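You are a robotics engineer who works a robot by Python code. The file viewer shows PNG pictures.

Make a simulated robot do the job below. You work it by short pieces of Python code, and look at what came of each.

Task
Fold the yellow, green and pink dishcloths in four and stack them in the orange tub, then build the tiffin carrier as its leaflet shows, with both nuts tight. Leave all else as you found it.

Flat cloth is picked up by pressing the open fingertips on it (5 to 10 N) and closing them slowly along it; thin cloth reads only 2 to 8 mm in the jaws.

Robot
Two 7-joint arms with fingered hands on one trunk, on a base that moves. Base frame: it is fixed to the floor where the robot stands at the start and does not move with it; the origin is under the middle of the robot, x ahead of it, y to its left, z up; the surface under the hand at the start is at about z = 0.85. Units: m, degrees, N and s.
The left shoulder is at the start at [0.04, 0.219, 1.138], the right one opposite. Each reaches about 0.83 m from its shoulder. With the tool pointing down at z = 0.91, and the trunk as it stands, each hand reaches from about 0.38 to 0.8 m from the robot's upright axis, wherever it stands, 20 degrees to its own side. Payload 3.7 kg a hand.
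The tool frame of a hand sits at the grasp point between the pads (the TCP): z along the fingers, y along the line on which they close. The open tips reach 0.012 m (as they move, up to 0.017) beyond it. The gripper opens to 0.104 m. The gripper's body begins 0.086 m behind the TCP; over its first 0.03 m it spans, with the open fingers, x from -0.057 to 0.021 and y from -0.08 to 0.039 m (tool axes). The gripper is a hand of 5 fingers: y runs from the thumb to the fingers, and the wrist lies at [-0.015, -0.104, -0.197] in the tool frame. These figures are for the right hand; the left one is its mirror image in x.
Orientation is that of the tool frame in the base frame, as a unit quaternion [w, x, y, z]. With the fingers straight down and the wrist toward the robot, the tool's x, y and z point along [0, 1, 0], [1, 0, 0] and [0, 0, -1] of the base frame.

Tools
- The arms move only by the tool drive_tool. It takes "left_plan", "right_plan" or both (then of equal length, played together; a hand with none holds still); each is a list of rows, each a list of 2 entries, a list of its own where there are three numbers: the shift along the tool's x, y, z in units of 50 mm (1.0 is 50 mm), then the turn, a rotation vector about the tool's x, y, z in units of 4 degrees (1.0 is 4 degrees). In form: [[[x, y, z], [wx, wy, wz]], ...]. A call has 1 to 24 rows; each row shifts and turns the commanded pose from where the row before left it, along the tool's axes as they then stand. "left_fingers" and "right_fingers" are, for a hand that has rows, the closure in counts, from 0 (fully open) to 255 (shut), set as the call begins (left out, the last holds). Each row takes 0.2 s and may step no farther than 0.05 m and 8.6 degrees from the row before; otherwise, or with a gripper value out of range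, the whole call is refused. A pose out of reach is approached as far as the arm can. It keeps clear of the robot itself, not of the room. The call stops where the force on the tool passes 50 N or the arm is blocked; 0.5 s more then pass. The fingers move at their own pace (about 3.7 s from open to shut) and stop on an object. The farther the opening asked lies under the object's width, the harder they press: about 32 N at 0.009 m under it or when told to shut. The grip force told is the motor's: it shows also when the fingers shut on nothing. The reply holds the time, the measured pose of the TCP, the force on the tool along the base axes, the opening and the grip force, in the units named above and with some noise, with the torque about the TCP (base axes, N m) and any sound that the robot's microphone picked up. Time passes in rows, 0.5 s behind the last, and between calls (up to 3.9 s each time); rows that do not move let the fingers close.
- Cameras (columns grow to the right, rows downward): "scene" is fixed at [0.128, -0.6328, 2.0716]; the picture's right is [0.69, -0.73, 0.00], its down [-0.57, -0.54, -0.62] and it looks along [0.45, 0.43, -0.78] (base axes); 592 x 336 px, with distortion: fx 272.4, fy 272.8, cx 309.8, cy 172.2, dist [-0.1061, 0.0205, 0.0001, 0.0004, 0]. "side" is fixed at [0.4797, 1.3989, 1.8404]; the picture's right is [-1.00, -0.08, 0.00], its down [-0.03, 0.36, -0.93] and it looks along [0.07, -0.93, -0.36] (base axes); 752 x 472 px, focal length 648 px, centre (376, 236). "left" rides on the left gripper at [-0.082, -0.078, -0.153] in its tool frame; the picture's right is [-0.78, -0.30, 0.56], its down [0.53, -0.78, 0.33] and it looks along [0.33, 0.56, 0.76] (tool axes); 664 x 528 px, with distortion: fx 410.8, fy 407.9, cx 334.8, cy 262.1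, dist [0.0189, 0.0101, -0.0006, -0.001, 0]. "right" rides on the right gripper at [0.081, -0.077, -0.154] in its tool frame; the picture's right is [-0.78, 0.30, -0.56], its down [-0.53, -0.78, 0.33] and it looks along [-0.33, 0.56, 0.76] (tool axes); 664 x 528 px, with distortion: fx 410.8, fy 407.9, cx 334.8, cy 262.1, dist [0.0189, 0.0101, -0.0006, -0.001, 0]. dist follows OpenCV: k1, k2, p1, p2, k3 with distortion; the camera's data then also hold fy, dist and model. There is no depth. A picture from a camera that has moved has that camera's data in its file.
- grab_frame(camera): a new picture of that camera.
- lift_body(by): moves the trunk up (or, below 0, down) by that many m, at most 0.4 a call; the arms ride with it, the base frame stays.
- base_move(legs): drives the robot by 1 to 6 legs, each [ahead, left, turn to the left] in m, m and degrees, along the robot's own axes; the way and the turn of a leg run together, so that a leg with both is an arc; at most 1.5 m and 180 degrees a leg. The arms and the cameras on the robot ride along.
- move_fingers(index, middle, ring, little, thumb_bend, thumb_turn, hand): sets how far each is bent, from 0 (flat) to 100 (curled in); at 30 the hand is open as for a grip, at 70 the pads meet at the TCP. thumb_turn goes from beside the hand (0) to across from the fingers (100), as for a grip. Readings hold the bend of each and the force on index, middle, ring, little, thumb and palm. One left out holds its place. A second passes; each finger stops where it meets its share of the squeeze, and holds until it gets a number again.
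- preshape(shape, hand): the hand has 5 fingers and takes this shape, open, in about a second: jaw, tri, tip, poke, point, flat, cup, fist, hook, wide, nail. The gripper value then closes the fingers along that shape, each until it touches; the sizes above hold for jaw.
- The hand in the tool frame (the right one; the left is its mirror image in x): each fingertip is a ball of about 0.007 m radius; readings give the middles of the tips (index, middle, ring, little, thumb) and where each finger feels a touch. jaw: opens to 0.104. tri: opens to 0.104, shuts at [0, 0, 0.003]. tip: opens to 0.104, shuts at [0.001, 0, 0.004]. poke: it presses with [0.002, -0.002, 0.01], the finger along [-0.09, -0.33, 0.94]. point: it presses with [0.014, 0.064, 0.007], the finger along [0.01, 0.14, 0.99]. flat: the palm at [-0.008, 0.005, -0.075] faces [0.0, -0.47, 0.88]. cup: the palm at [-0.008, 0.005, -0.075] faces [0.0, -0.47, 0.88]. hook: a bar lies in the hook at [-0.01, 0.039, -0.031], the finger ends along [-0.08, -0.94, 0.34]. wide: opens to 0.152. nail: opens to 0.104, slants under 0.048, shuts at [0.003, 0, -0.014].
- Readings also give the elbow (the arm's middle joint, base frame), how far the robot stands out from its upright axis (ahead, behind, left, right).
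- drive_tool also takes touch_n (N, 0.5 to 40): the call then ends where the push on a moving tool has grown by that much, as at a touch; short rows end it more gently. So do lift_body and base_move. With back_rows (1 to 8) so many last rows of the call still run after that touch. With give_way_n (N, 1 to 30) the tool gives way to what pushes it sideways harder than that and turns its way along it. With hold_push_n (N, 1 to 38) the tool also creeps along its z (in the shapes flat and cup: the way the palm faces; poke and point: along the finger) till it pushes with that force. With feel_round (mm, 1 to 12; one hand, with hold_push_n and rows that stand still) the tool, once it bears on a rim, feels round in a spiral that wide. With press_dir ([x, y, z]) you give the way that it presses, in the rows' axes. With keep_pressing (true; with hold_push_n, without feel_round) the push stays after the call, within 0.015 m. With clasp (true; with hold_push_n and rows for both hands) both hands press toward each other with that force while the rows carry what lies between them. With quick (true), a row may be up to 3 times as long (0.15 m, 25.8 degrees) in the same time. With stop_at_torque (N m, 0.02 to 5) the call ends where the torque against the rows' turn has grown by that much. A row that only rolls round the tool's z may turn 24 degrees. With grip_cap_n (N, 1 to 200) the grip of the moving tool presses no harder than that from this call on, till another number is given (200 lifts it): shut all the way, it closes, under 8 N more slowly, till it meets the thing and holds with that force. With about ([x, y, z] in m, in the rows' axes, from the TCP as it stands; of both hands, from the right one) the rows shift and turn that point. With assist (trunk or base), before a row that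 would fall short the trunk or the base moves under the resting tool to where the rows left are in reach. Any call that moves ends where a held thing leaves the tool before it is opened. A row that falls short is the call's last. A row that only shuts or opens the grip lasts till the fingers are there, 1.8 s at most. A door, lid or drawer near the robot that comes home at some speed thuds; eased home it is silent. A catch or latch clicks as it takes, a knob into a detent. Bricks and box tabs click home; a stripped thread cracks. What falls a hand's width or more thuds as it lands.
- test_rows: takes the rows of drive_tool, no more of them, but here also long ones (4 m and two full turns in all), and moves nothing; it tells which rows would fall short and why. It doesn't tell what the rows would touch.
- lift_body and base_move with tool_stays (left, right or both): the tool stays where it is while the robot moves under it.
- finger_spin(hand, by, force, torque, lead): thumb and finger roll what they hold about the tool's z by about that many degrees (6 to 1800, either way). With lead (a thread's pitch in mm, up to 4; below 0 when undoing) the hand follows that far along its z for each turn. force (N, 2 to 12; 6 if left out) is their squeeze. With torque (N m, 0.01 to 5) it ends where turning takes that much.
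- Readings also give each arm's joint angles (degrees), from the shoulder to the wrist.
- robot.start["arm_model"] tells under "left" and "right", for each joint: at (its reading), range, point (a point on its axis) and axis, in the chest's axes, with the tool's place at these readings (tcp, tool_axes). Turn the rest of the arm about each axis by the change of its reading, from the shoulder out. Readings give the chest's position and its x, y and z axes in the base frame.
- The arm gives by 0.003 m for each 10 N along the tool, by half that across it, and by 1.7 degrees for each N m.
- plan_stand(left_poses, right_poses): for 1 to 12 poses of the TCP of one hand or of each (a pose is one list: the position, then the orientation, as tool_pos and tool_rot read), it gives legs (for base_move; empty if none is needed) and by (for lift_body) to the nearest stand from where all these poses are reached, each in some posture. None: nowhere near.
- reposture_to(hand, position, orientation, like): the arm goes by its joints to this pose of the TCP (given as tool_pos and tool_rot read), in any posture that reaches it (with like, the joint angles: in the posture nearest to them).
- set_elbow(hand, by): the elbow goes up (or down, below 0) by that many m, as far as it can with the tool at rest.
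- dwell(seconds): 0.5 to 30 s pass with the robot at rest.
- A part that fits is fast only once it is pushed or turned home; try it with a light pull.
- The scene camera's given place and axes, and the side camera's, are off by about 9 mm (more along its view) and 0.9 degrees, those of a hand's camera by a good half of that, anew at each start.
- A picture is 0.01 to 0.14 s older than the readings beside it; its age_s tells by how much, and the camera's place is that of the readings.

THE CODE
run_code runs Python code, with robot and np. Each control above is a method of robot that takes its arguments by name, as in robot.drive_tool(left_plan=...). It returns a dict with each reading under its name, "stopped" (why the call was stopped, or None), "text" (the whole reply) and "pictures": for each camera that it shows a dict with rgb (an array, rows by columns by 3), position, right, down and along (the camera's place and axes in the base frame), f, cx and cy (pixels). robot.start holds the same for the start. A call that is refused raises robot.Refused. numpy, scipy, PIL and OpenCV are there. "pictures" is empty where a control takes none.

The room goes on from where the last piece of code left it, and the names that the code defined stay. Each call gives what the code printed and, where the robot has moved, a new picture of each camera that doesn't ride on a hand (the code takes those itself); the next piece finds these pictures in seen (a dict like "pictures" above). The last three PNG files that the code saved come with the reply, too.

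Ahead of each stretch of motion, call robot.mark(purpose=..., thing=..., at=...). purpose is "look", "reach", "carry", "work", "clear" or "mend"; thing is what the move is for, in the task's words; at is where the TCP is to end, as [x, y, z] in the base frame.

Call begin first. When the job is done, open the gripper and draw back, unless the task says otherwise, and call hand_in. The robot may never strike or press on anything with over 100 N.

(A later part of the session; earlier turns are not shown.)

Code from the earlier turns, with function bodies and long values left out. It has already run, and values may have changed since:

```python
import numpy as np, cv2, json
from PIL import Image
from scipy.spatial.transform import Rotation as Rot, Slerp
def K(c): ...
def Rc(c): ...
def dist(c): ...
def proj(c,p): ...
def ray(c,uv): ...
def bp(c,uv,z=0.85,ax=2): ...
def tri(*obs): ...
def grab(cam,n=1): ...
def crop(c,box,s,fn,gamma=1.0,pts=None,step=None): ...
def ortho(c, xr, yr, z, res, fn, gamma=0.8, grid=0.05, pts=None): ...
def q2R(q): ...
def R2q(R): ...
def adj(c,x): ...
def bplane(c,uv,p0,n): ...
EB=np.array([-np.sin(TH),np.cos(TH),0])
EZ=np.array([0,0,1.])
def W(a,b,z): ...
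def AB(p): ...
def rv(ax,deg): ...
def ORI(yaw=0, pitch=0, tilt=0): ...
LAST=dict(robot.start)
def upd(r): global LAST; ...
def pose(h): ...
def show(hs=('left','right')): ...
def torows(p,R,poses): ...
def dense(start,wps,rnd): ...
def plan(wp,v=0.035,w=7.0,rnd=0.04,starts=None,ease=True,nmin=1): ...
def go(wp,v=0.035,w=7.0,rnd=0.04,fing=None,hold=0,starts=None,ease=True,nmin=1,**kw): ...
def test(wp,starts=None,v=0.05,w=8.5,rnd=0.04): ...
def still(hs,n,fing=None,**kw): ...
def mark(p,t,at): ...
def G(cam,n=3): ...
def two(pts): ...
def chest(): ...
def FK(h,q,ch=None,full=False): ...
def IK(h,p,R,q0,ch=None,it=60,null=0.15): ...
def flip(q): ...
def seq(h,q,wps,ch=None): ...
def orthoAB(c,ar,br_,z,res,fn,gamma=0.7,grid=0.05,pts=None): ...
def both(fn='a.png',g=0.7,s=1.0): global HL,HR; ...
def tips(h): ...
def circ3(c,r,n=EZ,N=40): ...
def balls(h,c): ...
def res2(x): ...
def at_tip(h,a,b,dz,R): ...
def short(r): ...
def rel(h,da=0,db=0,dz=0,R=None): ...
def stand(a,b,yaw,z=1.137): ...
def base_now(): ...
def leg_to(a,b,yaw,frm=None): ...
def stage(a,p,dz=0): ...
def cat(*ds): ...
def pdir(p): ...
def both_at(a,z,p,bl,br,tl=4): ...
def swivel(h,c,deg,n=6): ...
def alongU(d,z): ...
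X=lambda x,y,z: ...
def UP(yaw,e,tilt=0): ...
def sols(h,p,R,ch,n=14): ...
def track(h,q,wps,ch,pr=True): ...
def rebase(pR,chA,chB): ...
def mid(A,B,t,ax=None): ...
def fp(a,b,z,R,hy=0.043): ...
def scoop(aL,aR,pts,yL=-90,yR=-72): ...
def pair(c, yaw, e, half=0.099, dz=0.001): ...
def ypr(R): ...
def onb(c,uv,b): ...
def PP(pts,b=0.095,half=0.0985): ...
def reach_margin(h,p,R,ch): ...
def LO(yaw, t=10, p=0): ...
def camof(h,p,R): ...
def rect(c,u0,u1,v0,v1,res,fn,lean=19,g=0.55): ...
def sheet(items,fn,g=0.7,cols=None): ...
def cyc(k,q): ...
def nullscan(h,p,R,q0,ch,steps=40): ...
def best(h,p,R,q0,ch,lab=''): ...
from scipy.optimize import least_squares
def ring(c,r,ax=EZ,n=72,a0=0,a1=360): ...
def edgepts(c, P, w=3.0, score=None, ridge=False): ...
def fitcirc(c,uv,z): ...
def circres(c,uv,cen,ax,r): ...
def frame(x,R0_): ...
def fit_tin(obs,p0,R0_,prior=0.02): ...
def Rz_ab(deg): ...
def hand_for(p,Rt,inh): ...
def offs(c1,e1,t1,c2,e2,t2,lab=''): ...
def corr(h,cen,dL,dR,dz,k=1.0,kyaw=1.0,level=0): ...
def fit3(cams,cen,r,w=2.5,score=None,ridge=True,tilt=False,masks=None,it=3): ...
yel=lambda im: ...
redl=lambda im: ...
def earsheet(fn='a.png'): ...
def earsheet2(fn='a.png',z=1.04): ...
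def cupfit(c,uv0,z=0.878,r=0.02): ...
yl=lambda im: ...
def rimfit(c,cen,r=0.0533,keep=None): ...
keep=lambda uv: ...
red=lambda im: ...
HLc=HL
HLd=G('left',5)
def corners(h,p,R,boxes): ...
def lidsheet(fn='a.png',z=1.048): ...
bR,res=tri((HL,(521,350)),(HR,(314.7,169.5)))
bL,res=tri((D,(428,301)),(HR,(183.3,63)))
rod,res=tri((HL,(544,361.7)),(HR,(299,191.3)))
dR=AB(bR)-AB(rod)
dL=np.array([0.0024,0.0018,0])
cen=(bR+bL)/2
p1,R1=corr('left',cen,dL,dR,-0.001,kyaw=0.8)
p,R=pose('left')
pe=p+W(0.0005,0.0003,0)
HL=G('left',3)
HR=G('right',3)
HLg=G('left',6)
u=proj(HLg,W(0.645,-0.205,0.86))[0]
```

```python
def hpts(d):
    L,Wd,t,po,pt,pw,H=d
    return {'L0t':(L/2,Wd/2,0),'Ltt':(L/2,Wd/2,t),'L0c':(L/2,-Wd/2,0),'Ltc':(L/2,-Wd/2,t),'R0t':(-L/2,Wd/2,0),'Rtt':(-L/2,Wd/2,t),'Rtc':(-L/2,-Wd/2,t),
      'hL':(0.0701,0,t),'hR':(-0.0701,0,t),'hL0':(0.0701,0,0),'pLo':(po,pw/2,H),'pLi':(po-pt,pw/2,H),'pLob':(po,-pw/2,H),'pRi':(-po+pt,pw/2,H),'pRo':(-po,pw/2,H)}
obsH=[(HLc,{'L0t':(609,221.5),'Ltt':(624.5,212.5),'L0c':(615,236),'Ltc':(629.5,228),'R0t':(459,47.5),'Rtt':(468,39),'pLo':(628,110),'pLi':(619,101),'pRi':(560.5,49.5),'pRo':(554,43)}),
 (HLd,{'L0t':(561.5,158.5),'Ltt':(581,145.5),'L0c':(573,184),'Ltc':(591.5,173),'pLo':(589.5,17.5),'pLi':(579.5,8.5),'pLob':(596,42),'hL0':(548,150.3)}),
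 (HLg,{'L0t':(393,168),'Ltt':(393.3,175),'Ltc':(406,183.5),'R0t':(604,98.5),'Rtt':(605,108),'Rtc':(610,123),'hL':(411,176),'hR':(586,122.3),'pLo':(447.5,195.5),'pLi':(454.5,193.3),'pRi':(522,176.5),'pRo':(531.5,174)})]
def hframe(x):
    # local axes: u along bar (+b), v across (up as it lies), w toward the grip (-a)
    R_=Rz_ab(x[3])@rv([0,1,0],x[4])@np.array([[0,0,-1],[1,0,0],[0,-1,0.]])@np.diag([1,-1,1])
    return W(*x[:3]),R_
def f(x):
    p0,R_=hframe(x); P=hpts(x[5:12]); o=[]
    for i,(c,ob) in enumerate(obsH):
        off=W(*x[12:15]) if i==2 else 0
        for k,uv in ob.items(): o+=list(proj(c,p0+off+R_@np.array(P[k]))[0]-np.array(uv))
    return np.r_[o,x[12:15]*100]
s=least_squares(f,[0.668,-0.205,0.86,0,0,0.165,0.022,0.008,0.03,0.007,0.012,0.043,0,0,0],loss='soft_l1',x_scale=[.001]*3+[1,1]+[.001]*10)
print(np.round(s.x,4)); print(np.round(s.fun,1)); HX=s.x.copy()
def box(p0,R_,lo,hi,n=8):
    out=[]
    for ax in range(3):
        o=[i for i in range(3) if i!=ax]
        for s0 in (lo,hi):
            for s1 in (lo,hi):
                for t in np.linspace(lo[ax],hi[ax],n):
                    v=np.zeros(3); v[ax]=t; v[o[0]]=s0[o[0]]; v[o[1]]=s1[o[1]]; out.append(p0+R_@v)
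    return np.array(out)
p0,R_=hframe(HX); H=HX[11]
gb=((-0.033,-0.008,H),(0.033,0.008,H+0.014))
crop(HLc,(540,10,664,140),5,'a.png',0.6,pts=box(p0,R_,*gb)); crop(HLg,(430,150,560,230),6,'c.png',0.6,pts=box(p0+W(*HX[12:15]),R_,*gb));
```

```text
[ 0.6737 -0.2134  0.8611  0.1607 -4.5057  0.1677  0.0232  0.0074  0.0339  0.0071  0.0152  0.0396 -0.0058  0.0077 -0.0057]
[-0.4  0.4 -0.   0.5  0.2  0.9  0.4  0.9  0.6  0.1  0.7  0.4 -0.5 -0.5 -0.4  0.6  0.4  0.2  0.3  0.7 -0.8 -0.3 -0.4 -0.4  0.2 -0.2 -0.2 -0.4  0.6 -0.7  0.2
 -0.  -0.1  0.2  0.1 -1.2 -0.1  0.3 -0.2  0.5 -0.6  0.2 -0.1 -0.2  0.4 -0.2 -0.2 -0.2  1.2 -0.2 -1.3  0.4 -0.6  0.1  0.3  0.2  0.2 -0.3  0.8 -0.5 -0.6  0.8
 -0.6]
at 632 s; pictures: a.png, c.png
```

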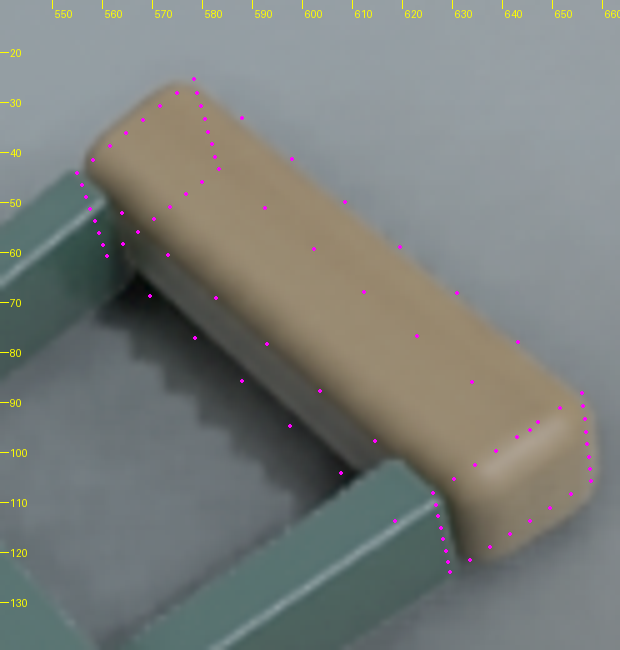

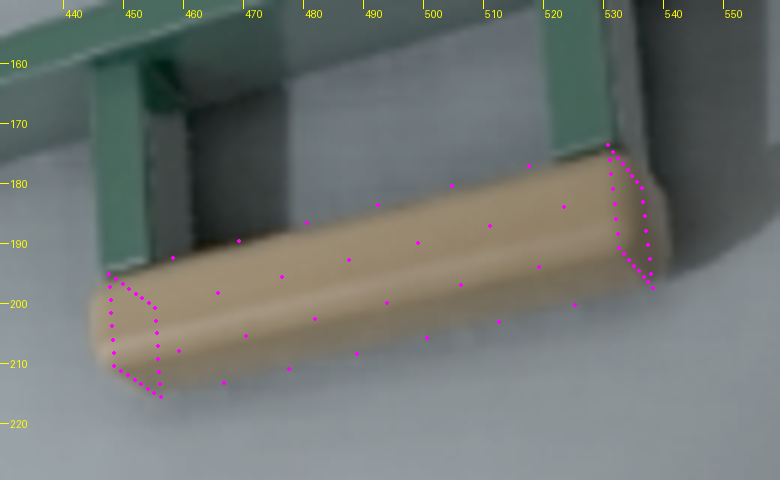

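```python
p,R=pose('left')
gp=W(0.6245,-0.21,0.863)
w1=[(p+EZ*0.05,R),(W(0.58,-0.19,1.06),LO(-20,5)),(W(0.645,-0.205,0.99),LO(-80,-3)),(gp+EZ*0.045+W(0.005,0,0),LO(-90,-3)),(gp,LO(-90,-3))]
w2=[(gp+W(0.012,0,0.05),LO(-90,-6)),(W(0.60,-0.19,1.05),LO(-90,-60)),(W(0.52,-0.187,1.10),LO(-90,-97.5)),(W(0.484,-0.187,1.092),LO(-90,-97.5)),(W(0.484,-0.187,1.056),LO(-90,-97.5))]
q=track('left',LAST['left_joint angles'],w1+w2,chest())
t=test(dict(left=w1+w2))
```

```text
left [ 0.49 -0.19  1.06] [ 118.   37. -120.  108.   91. -105.  142.] err 0.000 step 3 elb [0.5  0.02 1.34] wr [ 0.4  -0.24  1.26]
  left [ 0.58 -0.19  1.06] [ 119.   58. -121.  112.   64.  -81.   88.] err 0.000 step 10 elb [0.53 0.13 1.31] wr [ 0.48 -0.16  1.26]
  left [ 0.64 -0.2   0.99] [  98.   68. -109.   84.  107.  -43.  -15.] err 0.000 step 18 elb [0.53 0.17 1.24] wr [ 0.65 -0.1   1.19]
  left [ 0.63 -0.21  0.91] [  83.   64. -104.   78.  116.  -38.  -36.] err 0.000 step 7 elb [0.54 0.14 1.21] wr [ 0.65 -0.11  1.1 ]
  left [ 0.62 -0.21  0.86] [  76.   61. -102.   75.  117.  -34.  -39.] err 0.000 step 4 elb [0.53 0.13 1.18] wr [ 0.65 -0.11  1.06]
  left [ 0.64 -0.21  0.91] [ 80.  63. -98.  73. 119. -43. -39.] err 0.000 step 5 elb [0.54 0.14 1.2 ] wr [ 0.67 -0.11  1.11]
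  left [ 0.6  -0.19  1.05] [ 75.  50. -78.  32. 149. -99. -32.] err 0.000 step 9 elb [0.53 0.07 1.18] wr [ 0.78 -0.09  1.14]
  left [ 0.52 -0.19  1.1 ] [ 48.  54. -47.  57. 162. -94.  -2.] err 0.001 step 11 elb [0.51 0.13 1.1 ] wr [ 0.71 -0.08  1.06]
  left [ 0.48 -0.19  1.09] [ 40.  56. -43.  69. 162. -86.  -3.] err 0.000 step 12 elb [0.51 0.15 1.09] wr [ 0.68 -0.08  1.05]
  left [ 0.48 -0.19  1.06] [ 38.  53. -42.  64. 159. -89.  -6.] err 0.000 step 5 elb [0.5  0.14 1.08] wr [ 0.68 -0.08  1.02]
every row is in reach
left fingertips at the last pose, as now bent (base frame): [[0.442, -0.276, 1.064], [0.441, -0.275, 1.047], [0.509, -0.268, 1.022], [0.513, -0.267, 1.01], [0.448, -0.237, 1.056]]
at 632 s; pictures: scene, side
```

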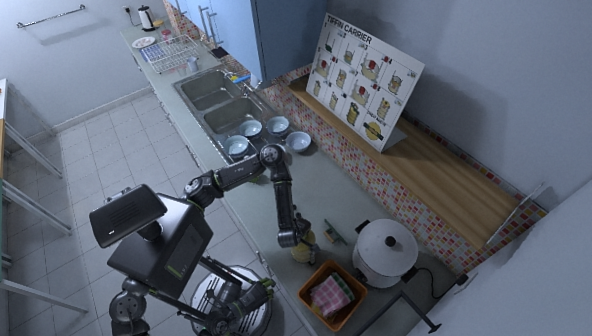

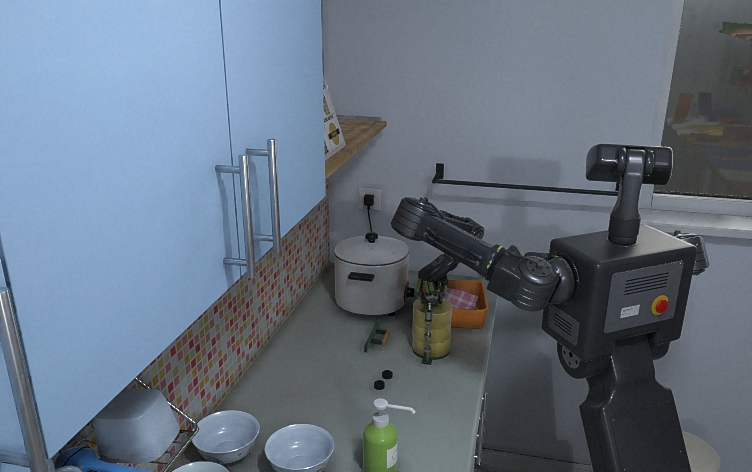

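```python
mark('clear','lid',w1[0][0])
still('left',2,dict(left=140)); print(LAST['left_opening'],LAST['left_finger forces'])
r=go(dict(left=w1[:1]),v=0.02)
mark('reach','handle',gp)
r=go(dict(left=w1[1:4]),v=0.033,rnd=0.04,fing=dict(left=20)); show('left')
upd(robot.preshape(shape='tip',hand='left')); print(LAST['left_fingertips'],LAST['left_opening'])
both('b.png'); D=G('side',4); crop(D,(330,260,470,380),7,'a.png',0.7);
```

```text
0.0469 [0.0, 0.0, 0.1, 0.1, 0.1, 0.0]
t 639.1 stopped: None base [0.0235, 0.0111, -63.8] chest z 1.2303
  left xyz [ 0.5869 -0.3087  0.9067] abz [ 0.6291 -0.2098  0.9067] F [0.0, 0.0, 0.3] T [-0.01, -0.01, -0.02] open 0.0942 grip 0.1 ff [0.0, 0.1, 0.0, 0.1, 0.0, 0.0] 
     q [89.2, 62.8, -113.5, 78.1, 122.1, -35.1, -38.2] elbow [0.5517, 0.05, 1.221]
[[0.0001, 0.0572, 0.0037], [0.009, -0.0035, -0.042], [0.0251, -0.0071, -0.0554], [0.0358, -0.0076, -0.0615], [0.0002, -0.0586, 0.0019]] 0.0971
at 644 s; pictures: scene, side, b.png, a.png
```

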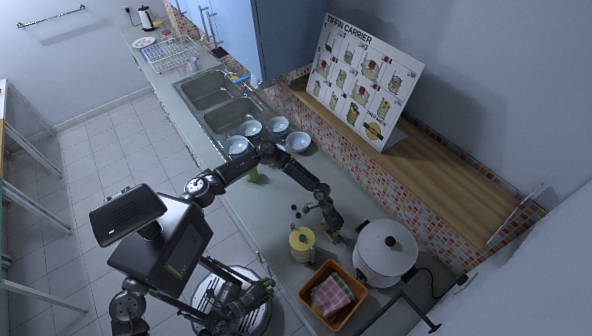

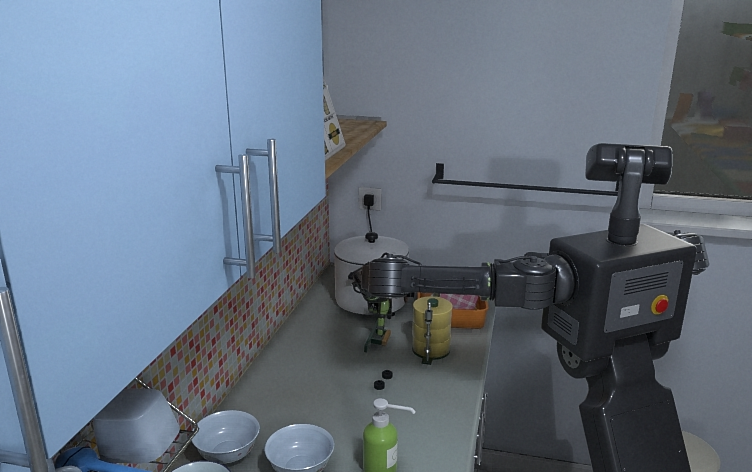

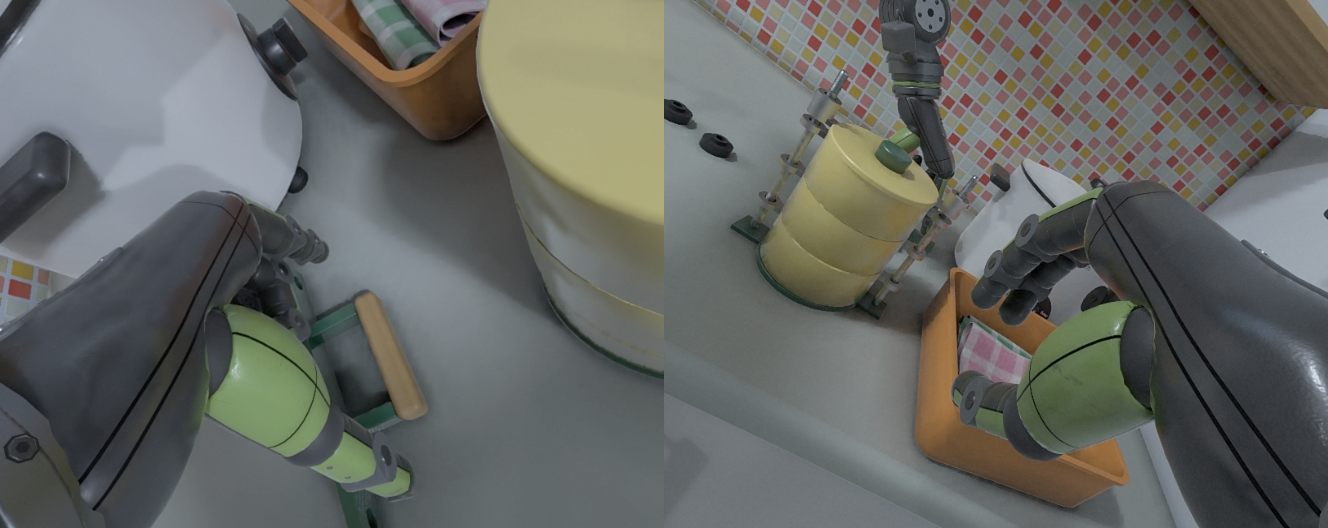

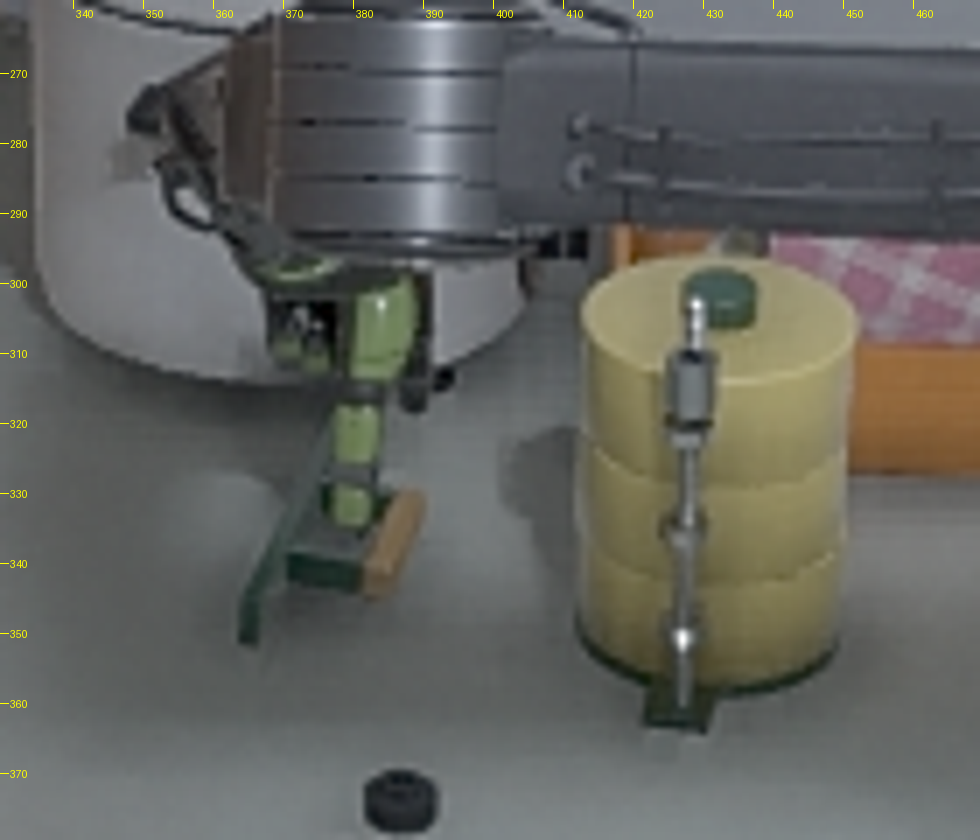

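```python
HL=G('left',5); HLh=HL
p0,R_=hframe(HX); H=HX[11]
def hbox(p0,R_,n=8):
    L,Wd,t,po,pt,pw,H=HX[5:12]
    return np.r_[box(p0,R_,(-0.036,-0.0075,H),(0.036,0.0075,H+0.014),n),box(p0,R_,(po-pt,-pw/2,t),(po,pw/2,H),4),box(p0,R_,(-po,-pw/2,t),(-po+pt,pw/2,H),4),box(p0,R_,(-L/2,-Wd/2,0),(L/2,Wd/2,t),n*2)]
crop(HL,(280,270,450,450),5.5,'a.png',0.6)
crop(HL,(280,270,450,450),5.5,'c.png',0.6,pts=hbox(p0+W(-0.002,0.003,0),R_));
```

```text
at 647 s; pictures: a.png, c.png
```

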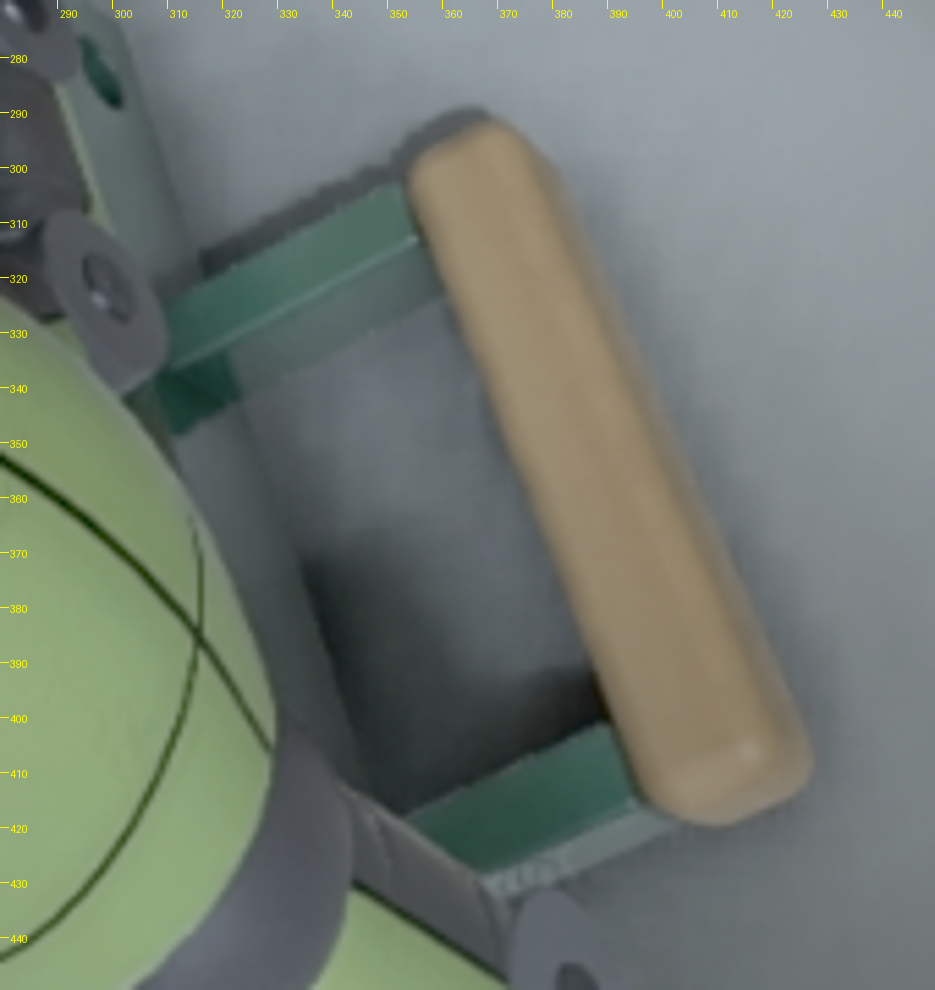

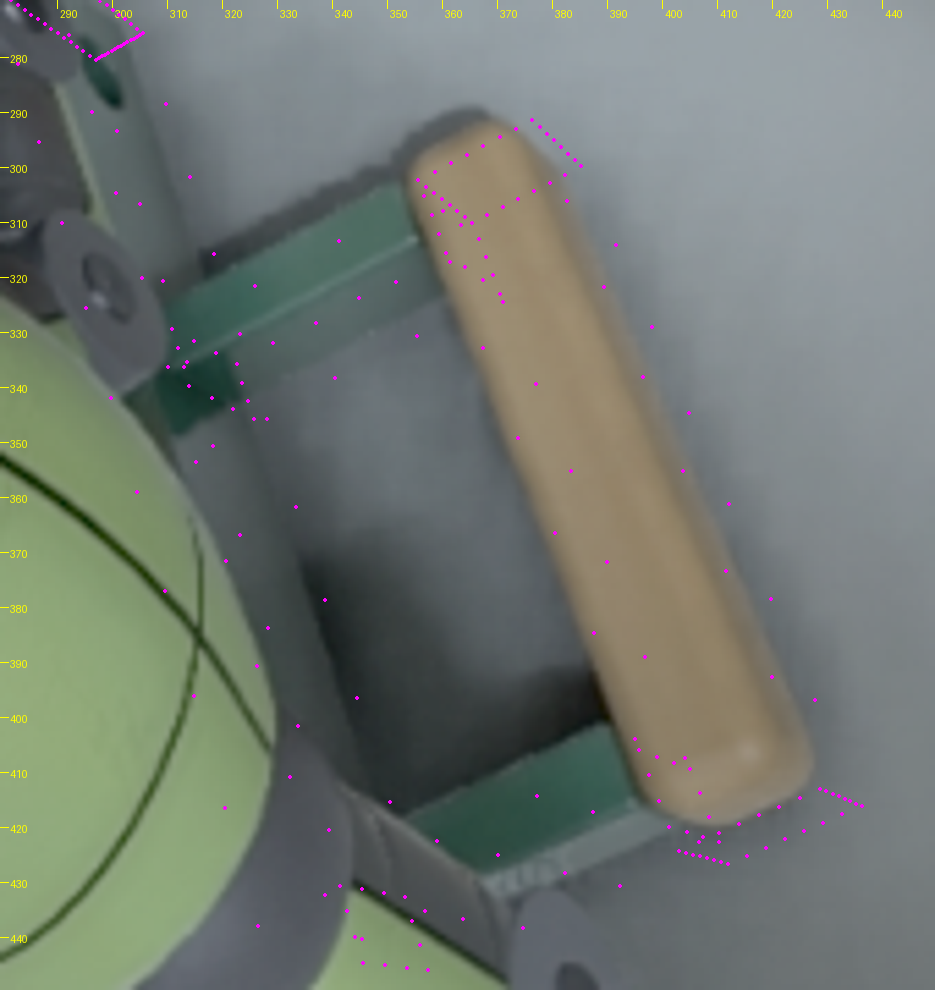

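```python
def hfit(obs,p0,R0_,prior=(0,0,0,0,0,0)):
    P=hpts(HX[5:12]); L,Wd,t,po,pt,pw,H=HX[5:12]
    P.update({'pRib':(-po+pt,pw/2,t),'hR0':(-0.0701,0,0),'R0c':(-L/2,-Wd/2,0)})
    def f(x):
        p=p0+x[:3]; R_=Rot.from_rotvec(x[3:]).as_matrix()@R0_; o=[]
        for c,ob in obs:
            for k,uv in ob.items(): o+=list(proj(c,p+R_@np.array(P[k]))[0]-np.array(uv))
        return np.r_[o,np.array(prior)*x]
    s=least_squares(f,np.zeros(6),loss='soft_l1',x_scale=[.001]*3+[.02]*3)
    return p0+s.x[:3],Rot.from_rotvec(s.x[3:]).as_matrix()@R0_,np.round(s.fun,1)
ob={'pRo':(352.5,302),'pRi':(356.5,311.5),'pRib':(308,337),'pLi':(390,400.5),'pLo':(397,414.5),'hR':(298,283)}
for pz in (0,1000):
    p1,R1,res=hfit([(HL,ob)],p0,R_,(0,0,pz,1000,1000,0)); gc=p1+R1@np.array([0,0,H+0.0065]); print(AB(p1),AB(gc),AB(R1[:,0]),res)
crop(HL,(280,270,450,450),5.5,'c.png',0.6,pts=np.r_[hbox(p1,R1),[gc+R1[:,0]*0.036,gc-R1[:,0]*0.036]]);
```

```text
[ 0.6729 -0.213   0.8623] [ 0.627  -0.2136  0.8587] [-0.0125  0.9999  0.    ] [-0.6 -0.3 -0.6  0.3  1.7 -0.5  1.   0.3 -0.6  0.1 -0.1  0.1 -0.   0.   0.   0.  -0.   0. ]
[ 0.6732 -0.2134  0.8614] [ 0.6273 -0.2139  0.8578] [-0.0115  0.9999 -0.    ] [-0.5 -0.1 -0.5  0.5  1.9 -0.5  0.8  0.1 -0.8 -0.1  0.2  0.2 -0.   0.   0.4 -0.  -0.   0. ]
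at 647 s; pictures: c.png
```

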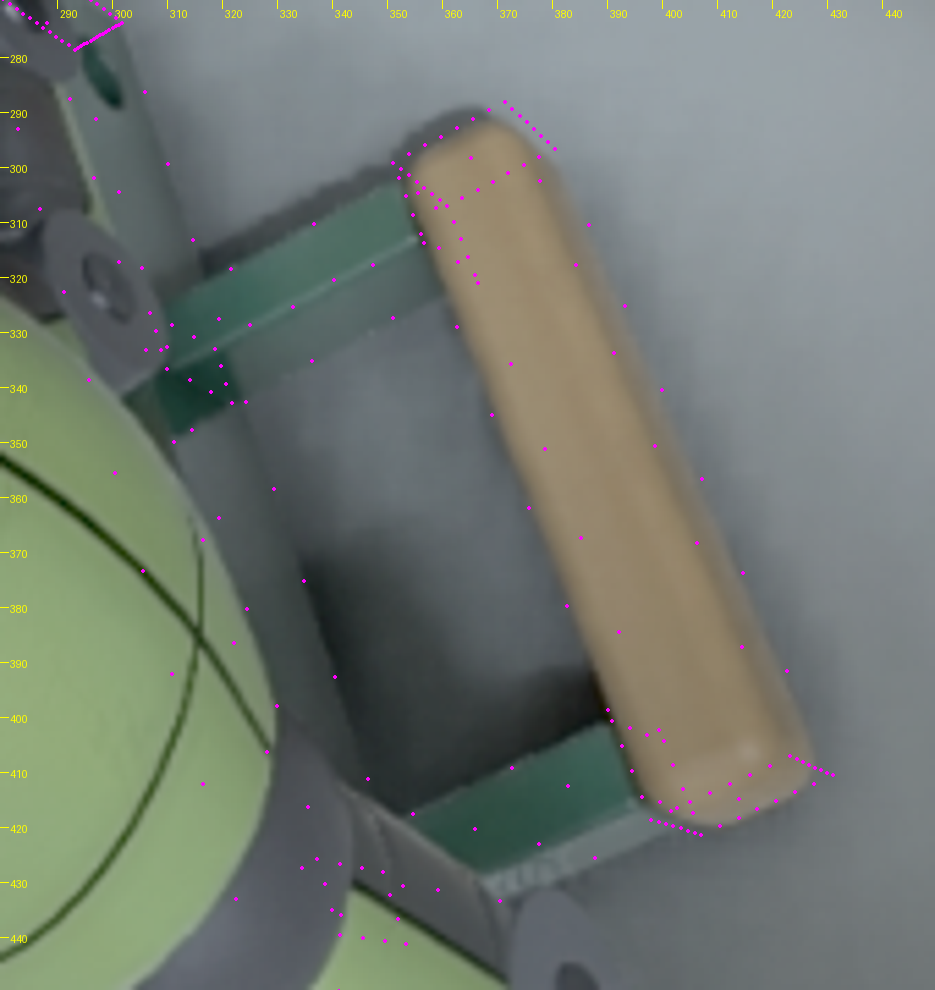

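```python
Rg=LO(-89.3,-3,-0.5)
r=go(dict(left=[(W(0.6272,-0.2137,0.88),Rg),(W(0.6272,-0.2137,0.858),Rg)]),v=0.005,rnd=0.005,fing=dict(left=40),touch_n=2.5); show('left'); print([AB(x) for x in tips('left')],LAST.get('left_touch'))
HL=G('left',3); crop(HL,(250,200,480,500),3.3,'a.png',0.6);
```

```text
STOP stopped in row 11 (left hand): the force on the tool changed by as much as was asked; the commanded pose now lies on the row's line, as far along as the tool got
t 652.0 stopped: stopped in row 11 (left hand): the force on the tool changed by as much as was asked; the commanded pose now lies on the row's line, as far along as the tool got base [0.0235, 0.0111, -63.8] chest z 1.2302
  left xyz [ 0.5845 -0.3128  0.8647] abz [ 0.6274 -0.2142  0.8647] F [0.0, 0.1, 0.8] T [0.02, -0.01, -0.04] open 0.0863 grip 0.0 ff [0.4, 0.0, 0.0, 0.0, 0.0, 0.0] 
     q [82.2, 60.1, -111.2, 74.6, 123.1, -31.1, -41.4] elbow [0.549, 0.0371, 1.1999]
[array([ 0.6274, -0.2651,  0.8608]), array([ 0.6389, -0.2102,  0.9118]), array([ 0.655 , -0.2074,  0.9185]), array([ 0.6664, -0.2065,  0.9251]), array([ 0.6258, -0.1623,  0.8621])] [[0.0005, 0.051, 0.0102], None, None, None, None]
at 652 s; pictures: scene, side, a.png
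```

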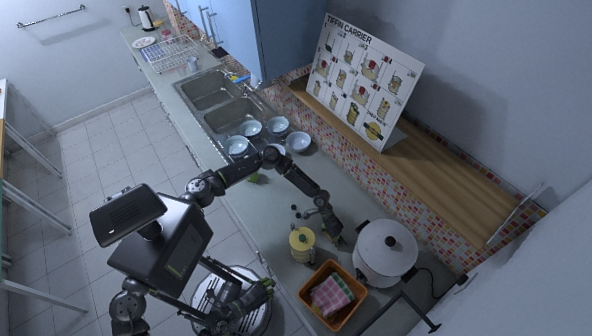

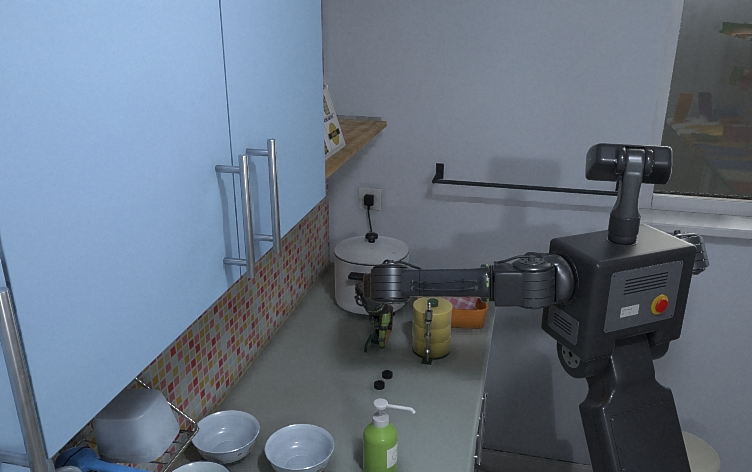

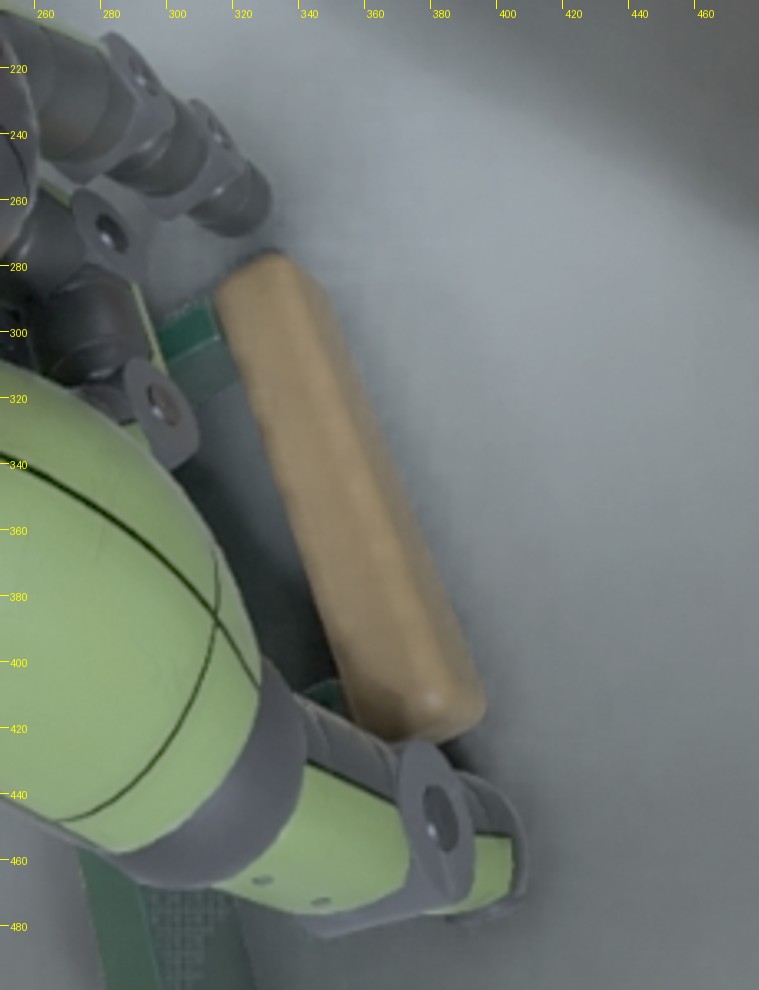

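```python
r=still('left',7,dict(left=255),grip_cap_n=18); show('left'); print(LAST['left_fingertips'],LAST['left_touch'])
HL=G('left',3); crop(HL,(250,200,480,528),3.3,'a.png',0.6);
```

```text
t 654.4 stopped: None base [0.0235, 0.0111, -63.8] chest z 1.2302
  left xyz [ 0.5844 -0.3132  0.8659] abz [ 0.6273 -0.2146  0.8659] F [0.1, -0.9, 2.8] T [-0.14, 0.04, -0.03] open 0.0674 grip 18.3 ff [19.3, 0.0, 0.1, 0.0, 16.3, 0.1] 
     q [82.1, 60.2, -111.1, 74.6, 123.3, -30.9, -41.6] elbow [0.549, 0.0371, 1.1999]
[[0.0, 0.0403, 0.0034], [0.0087, -0.0028, -0.0592], [0.0245, -0.0052, -0.0648], [0.0372, -0.0062, -0.0703], [0.0001, -0.0407, 0.0023]] [[-0.0007, 0.0379, 0.0054], None, None, None, [-0.0009, -0.0365, 0.0033]]
at 654 s; pictures: scene, side, a.png
```

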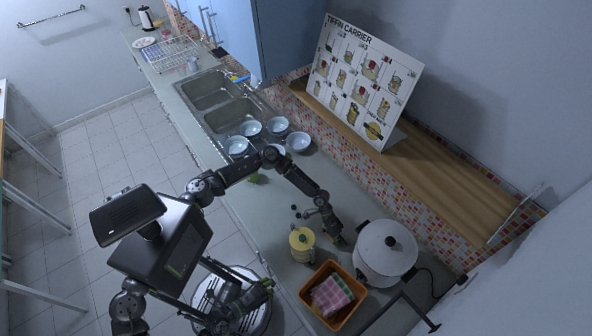

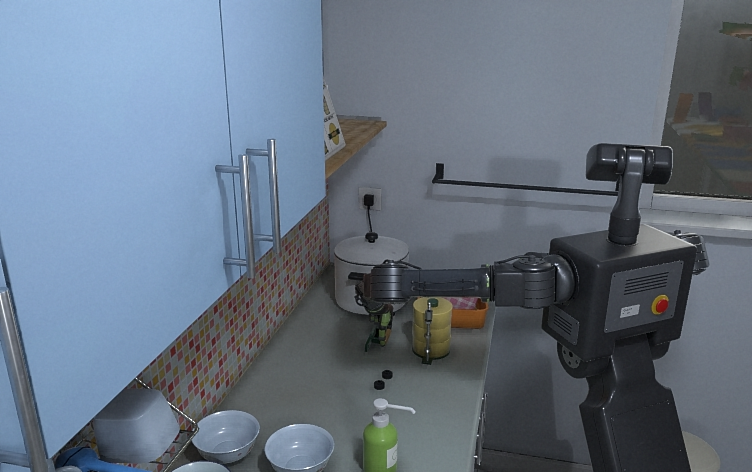

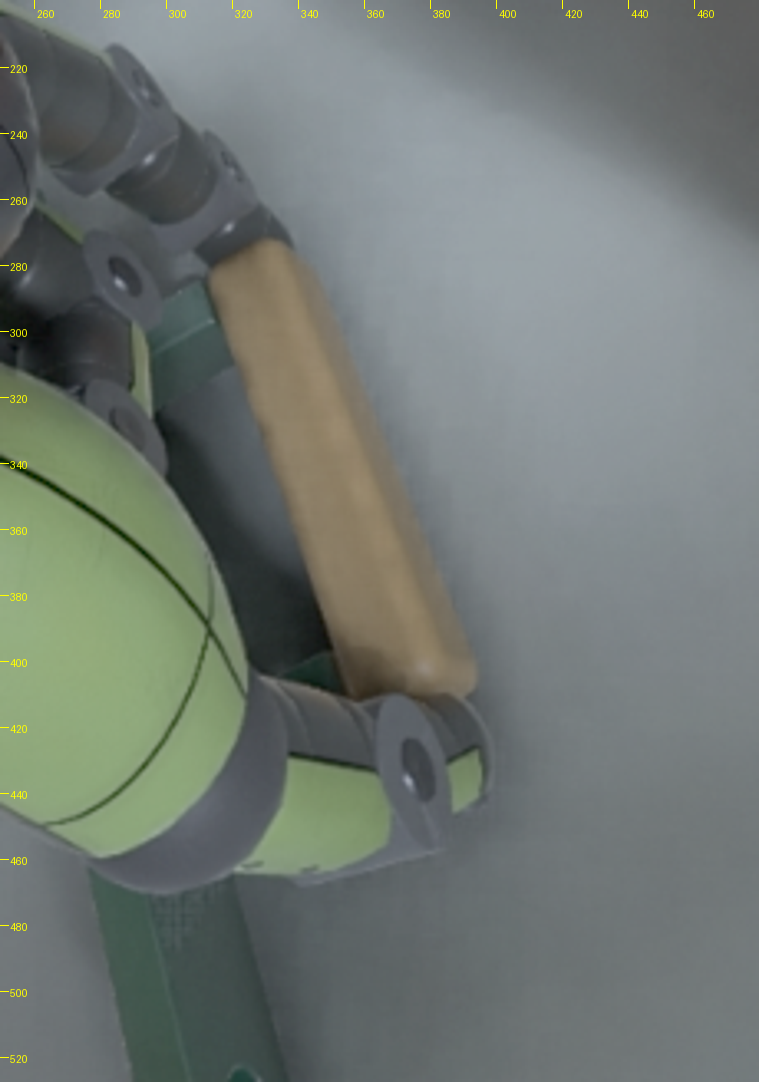

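```python
p,R=pose('left')
mark('carry','handle',W(0.484,-0.187,1.057))
r=go(dict(left=[(p+W(0.003,0.012,0.055),R)]),v=0.015); show('left'); print(LAST['left_touch'])
HL=G('left',3); crop(HL,(250,200,480,528),3.3,'a.png',0.6); D=G('side',4); crop(D,(330,260,470,380),7,'c.png',0.7);
```

```text
t 656.2 stopped: None base [0.0235, 0.0111, -63.8] chest z 1.2302
  left xyz [ 0.5897 -0.3013  0.9203] abz [ 0.6306 -0.202   0.9203] F [0.1, -0.2, -0.8] T [0.06, 0.02, -0.05] open 0.0673 grip 18.3 ff [17.0, 0.1, 0.0, 0.0, 16.8, 0.0] 
     q [89.6, 65.2, -110.9, 80.3, 118.0, -37.4, -35.4] elbow [0.5531, 0.0631, 1.2231]
[[0.0003, 0.0361, 0.0043], None, None, None, [-0.0004, -0.0358, 0.0026]]
at 656 s; pictures: scene, side, a.png, c.png
```

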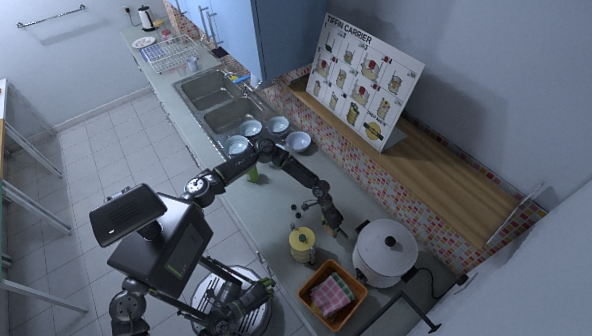

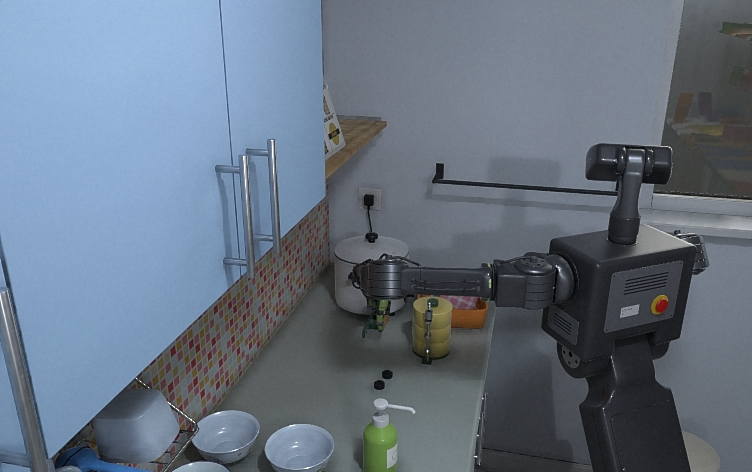

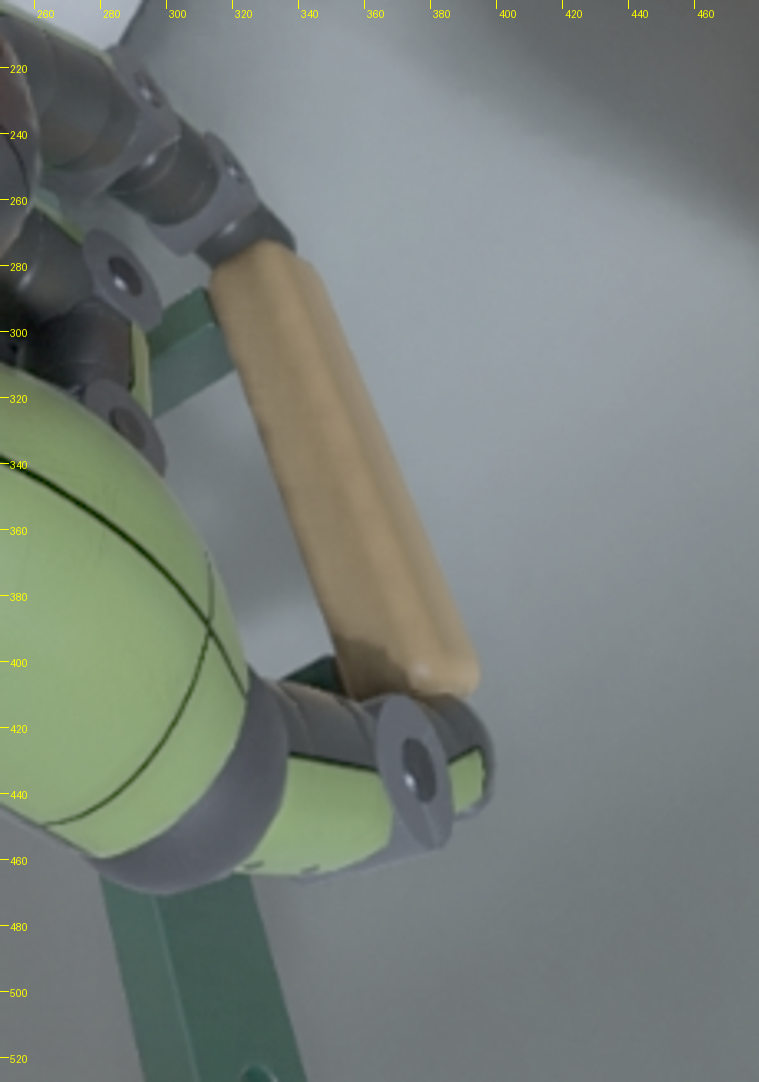

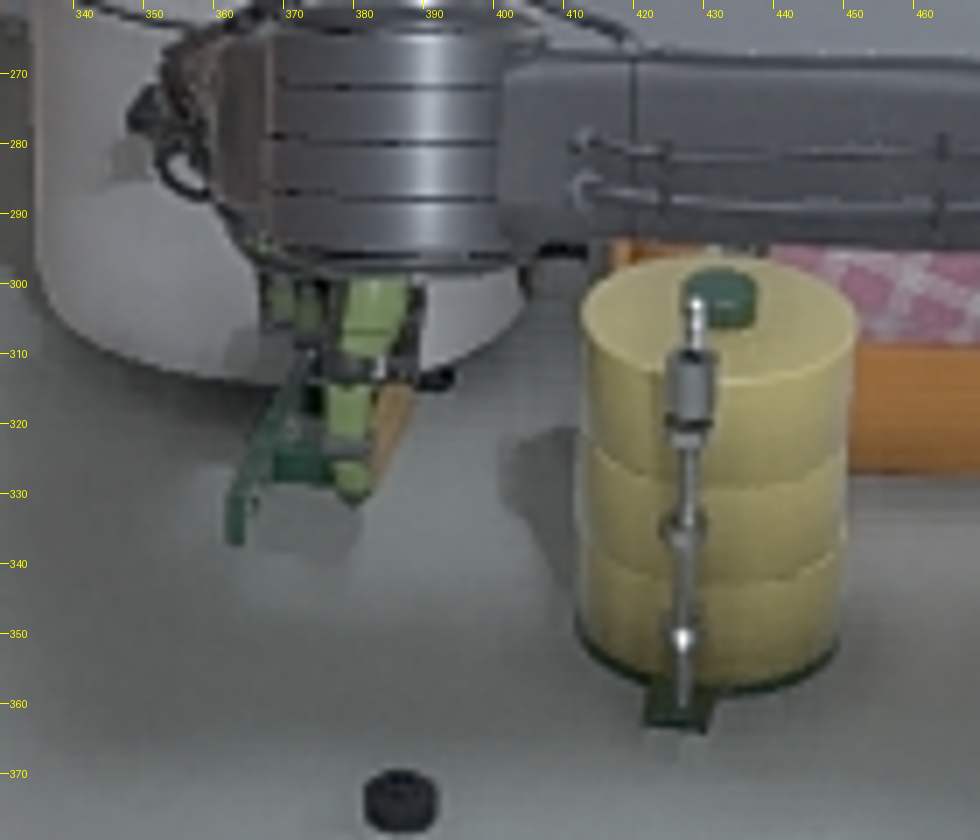

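```python
def linres(c,A,B,uv):
    a,b=proj(c,[A,B]); d=(b-a)/np.linalg.norm(b-a); e=np.array(uv)-a; return e[0]*d[1]-e[1]*d[0]
def hfit2(obs,lines,p0,R0_,prior=(0,0,0,0,0,0),offs_=None):
    P=hpts(HX[5:12]); L,Wd,t,po,pt,pw,H=HX[5:12]
    P.update({'pRib':(-po+pt,pw/2,t),'hR0':(-0.0701,0,0),'R0c':(-L/2,-Wd/2,0),'pRob':(-po,-pw/2,H),'pLib':(po-pt,-pw/2,H),'pRic':(-po+pt,-pw/2,H)})
    def f(x):
        p=p0+x[:3]; R_=Rot.from_rotvec(x[3:]).as_matrix()@R0_; o=[]; T=lambda k:p+R_@np.array(P[k])
        for c,ob in obs:
            for k,uv in ob.items(): o+=list(proj(c,T(k))[0]-np.array(uv))
        for c,k1,k2,uv in lines: o.append(linres(c,T(k1),T(k2),uv))
        return np.r_[o,np.array(prior)*x]
    s=least_squares(f,np.zeros(6),loss='soft_l1',x_scale=[.001]*3+[.02]*3)
    return p0+s.x[:3],Rot.from_rotvec(s.x[3:]).as_matrix()@R0_,np.round(s.fun,1)
p,R=pose('left')
R0h=rv(EB,3)@R1; p0h=p+R@np.array([0,0,0.005])-R0h@np.array([0,0,H+0.0065])
ob={'pRo':(311.5,286.5),'pRi':(315,297),'pLi':(350,397.5)}
ln=[(HL,'L0t','R0t',(279.5,465)),(HL,'L0t','R0t',(293,527)),(HL,'Ltt','Rtt',(296.5,471)),(HL,'Ltt','Rtt',(309.5,527)),(HL,'Ltc','Rtc',(326,465)),(HL,'Ltc','Rtc',(342.5,527))]
ph_,Rh_,res=hfit2([(HL,ob)],ln,p0h,R0h,(300,300,300,10,10,10)); print(res)
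INHD=(R.T@(ph_-p),R.T@Rh_); print(np.round(INHD[0],4)); print(np.round(INHD[1],3))
crop(HL,(250,200,480,528),3.3,'a.png',0.6,pts=np.r_[hbox(ph_,Rh_),ring(ph_+Rh_@np.array([0.0701,0,HX[7]]),0.005,Rh_[:,2]+1e-3*EZ,16)]);
Rup=Rz_ab(0.7)@np.array([[0,1,0],[1,0,0],[0,0,1.]]).T@np.diag([1,1,1]); print(np.linalg.det(R_),np.linalg.det(Rup))
phv,Rhv=hand_for(W(0.483,-0.188,1.047),Rup*np.array([1,1,1]),INHD); print(AB(phv),ypr(Rhv))
```

```text
[-0.2 -0.3  0.2  0.2  0.2 -0.   0.1  0.  -0.3 -0.  -0.5  0.4 -0.1 -0.1 -0.7  0.4  0.3  0.3]
[0.0456 0.0001 0.0039]
[[-0.039 -0.04  -0.998]
 [-0.999  0.033  0.037]
 [-0.031 -0.999  0.041]]
-1.0 -0.9999999999999999
[ 0.4887 -0.1859  1.0924] (array([ 0.04, -1.  ,  0.04]), array([-1.  , -0.04,  0.04]))
at 656 s; pictures: a.png
```

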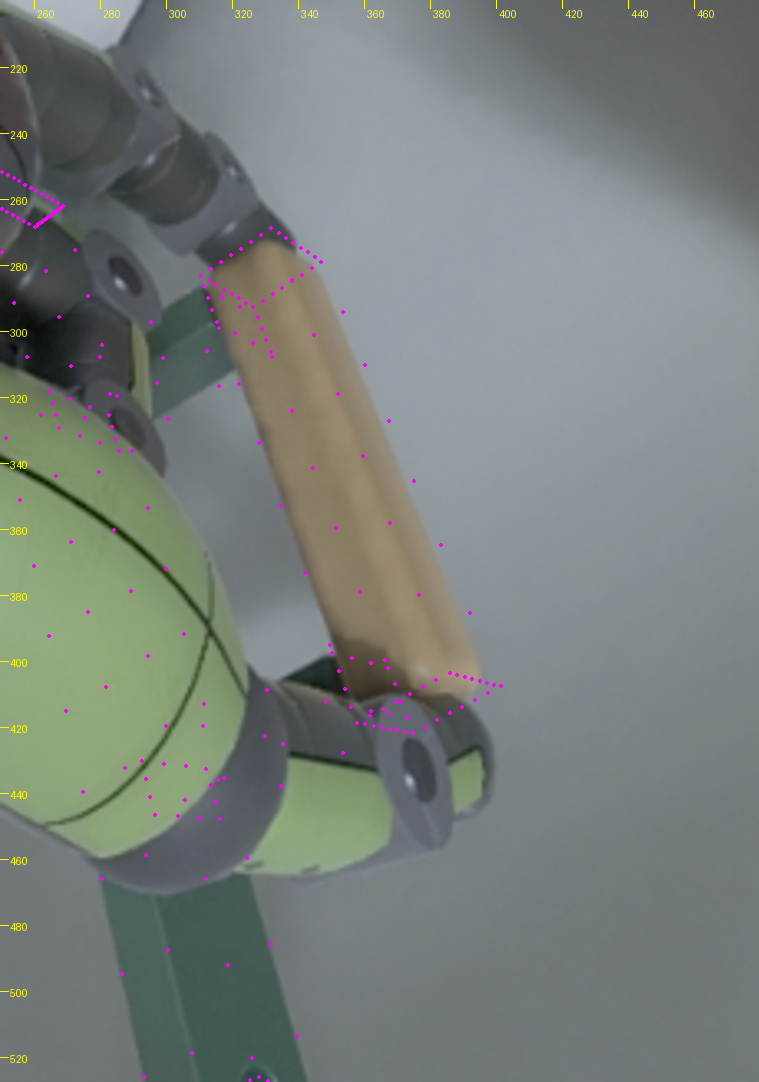

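```python
Rf=LO(-89.3,-92.5,0)
w2=[(W(0.625,-0.19,1.02),LO(-89.3,-40)),(W(0.56,-0.187,1.105),LO(-89.3,-82)),(W(0.4885,-0.187,1.105),Rf),(W(0.4885,-0.187,1.093),Rf)]
q=track('left',LAST['left_joint angles'],w2+[(W(0.4885,-0.187,1.055),Rf)],chest())
t=test(dict(left=w2+[(W(0.4885,-0.187,1.055),Rf)]))
if 'every row' in t['text']:
    r=go(dict(left=w2),v=0.022,w=5.5,rnd=0.025,hold=1); show('left'); print(AB(np.array(LAST['left_elbow'])))
    both('b.png'); D=G('side',4); crop(D,(380,250,480,340),9,'c.png',0.7);
```

```text
left [ 0.62 -0.19  1.02] [ 83.  56. -93.  46. 146. -81. -40.] err 0.000 step 9 elb [0.54 0.1  1.21] wr [ 0.76 -0.08  1.16]
  left [ 0.56 -0.19  1.1 ] [ 68.  55. -70.  46. 162. -97. -14.] err 0.000 step 7 elb [0.53 0.11 1.16] wr [ 0.76 -0.08  1.12]
  left [ 0.49 -0.19  1.1 ] [ 45.  60. -48.  71. 162. -84.  -4.] err 0.002 step 14 elb [0.52 0.16 1.12] wr [ 0.68 -0.08  1.08]
  left [ 0.49 -0.19  1.09] [ 44.  58. -47.  69. 161. -85.  -5.] err 0.000 step 2 elb [0.51 0.16 1.11] wr [ 0.68 -0.08  1.07]
  left [ 0.49 -0.19  1.06] [ 41.  55. -46.  65. 159. -87.  -9.] err 0.000 step 5 elb [0.51 0.15 1.09] wr [ 0.68 -0.08  1.03]
every row is in reach
left fingertips at the last pose, as now bent (base frame): [[0.441, -0.304, 1.055], [0.509, -0.27, 1.043], [0.515, -0.269, 1.027], [0.519, -0.27, 1.015], [0.454, -0.224, 1.055]]
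t 660.4 stopped: None base [0.0235, 0.0111, -63.8] chest z 1.2302
  left xyz [ 0.4503 -0.2646  1.0929] abz [ 0.4871 -0.1884  1.0929] F [0.9, 0.3, -0.1] T [0.02, -0.15, -0.05] open 0.0673 grip 17.7 ff [16.8, 0.0, 0.0, 0.0, 16.9, 0.0] 
     q [37.4, 55.0, -34.4, 70.3, 153.7, -86.3, -0.1] elbow [0.5189, 0.0699, 1.0889]
[0.5008 0.1528 1.0889]
at 660 s; pictures: scene, side, b.png, c.png
```

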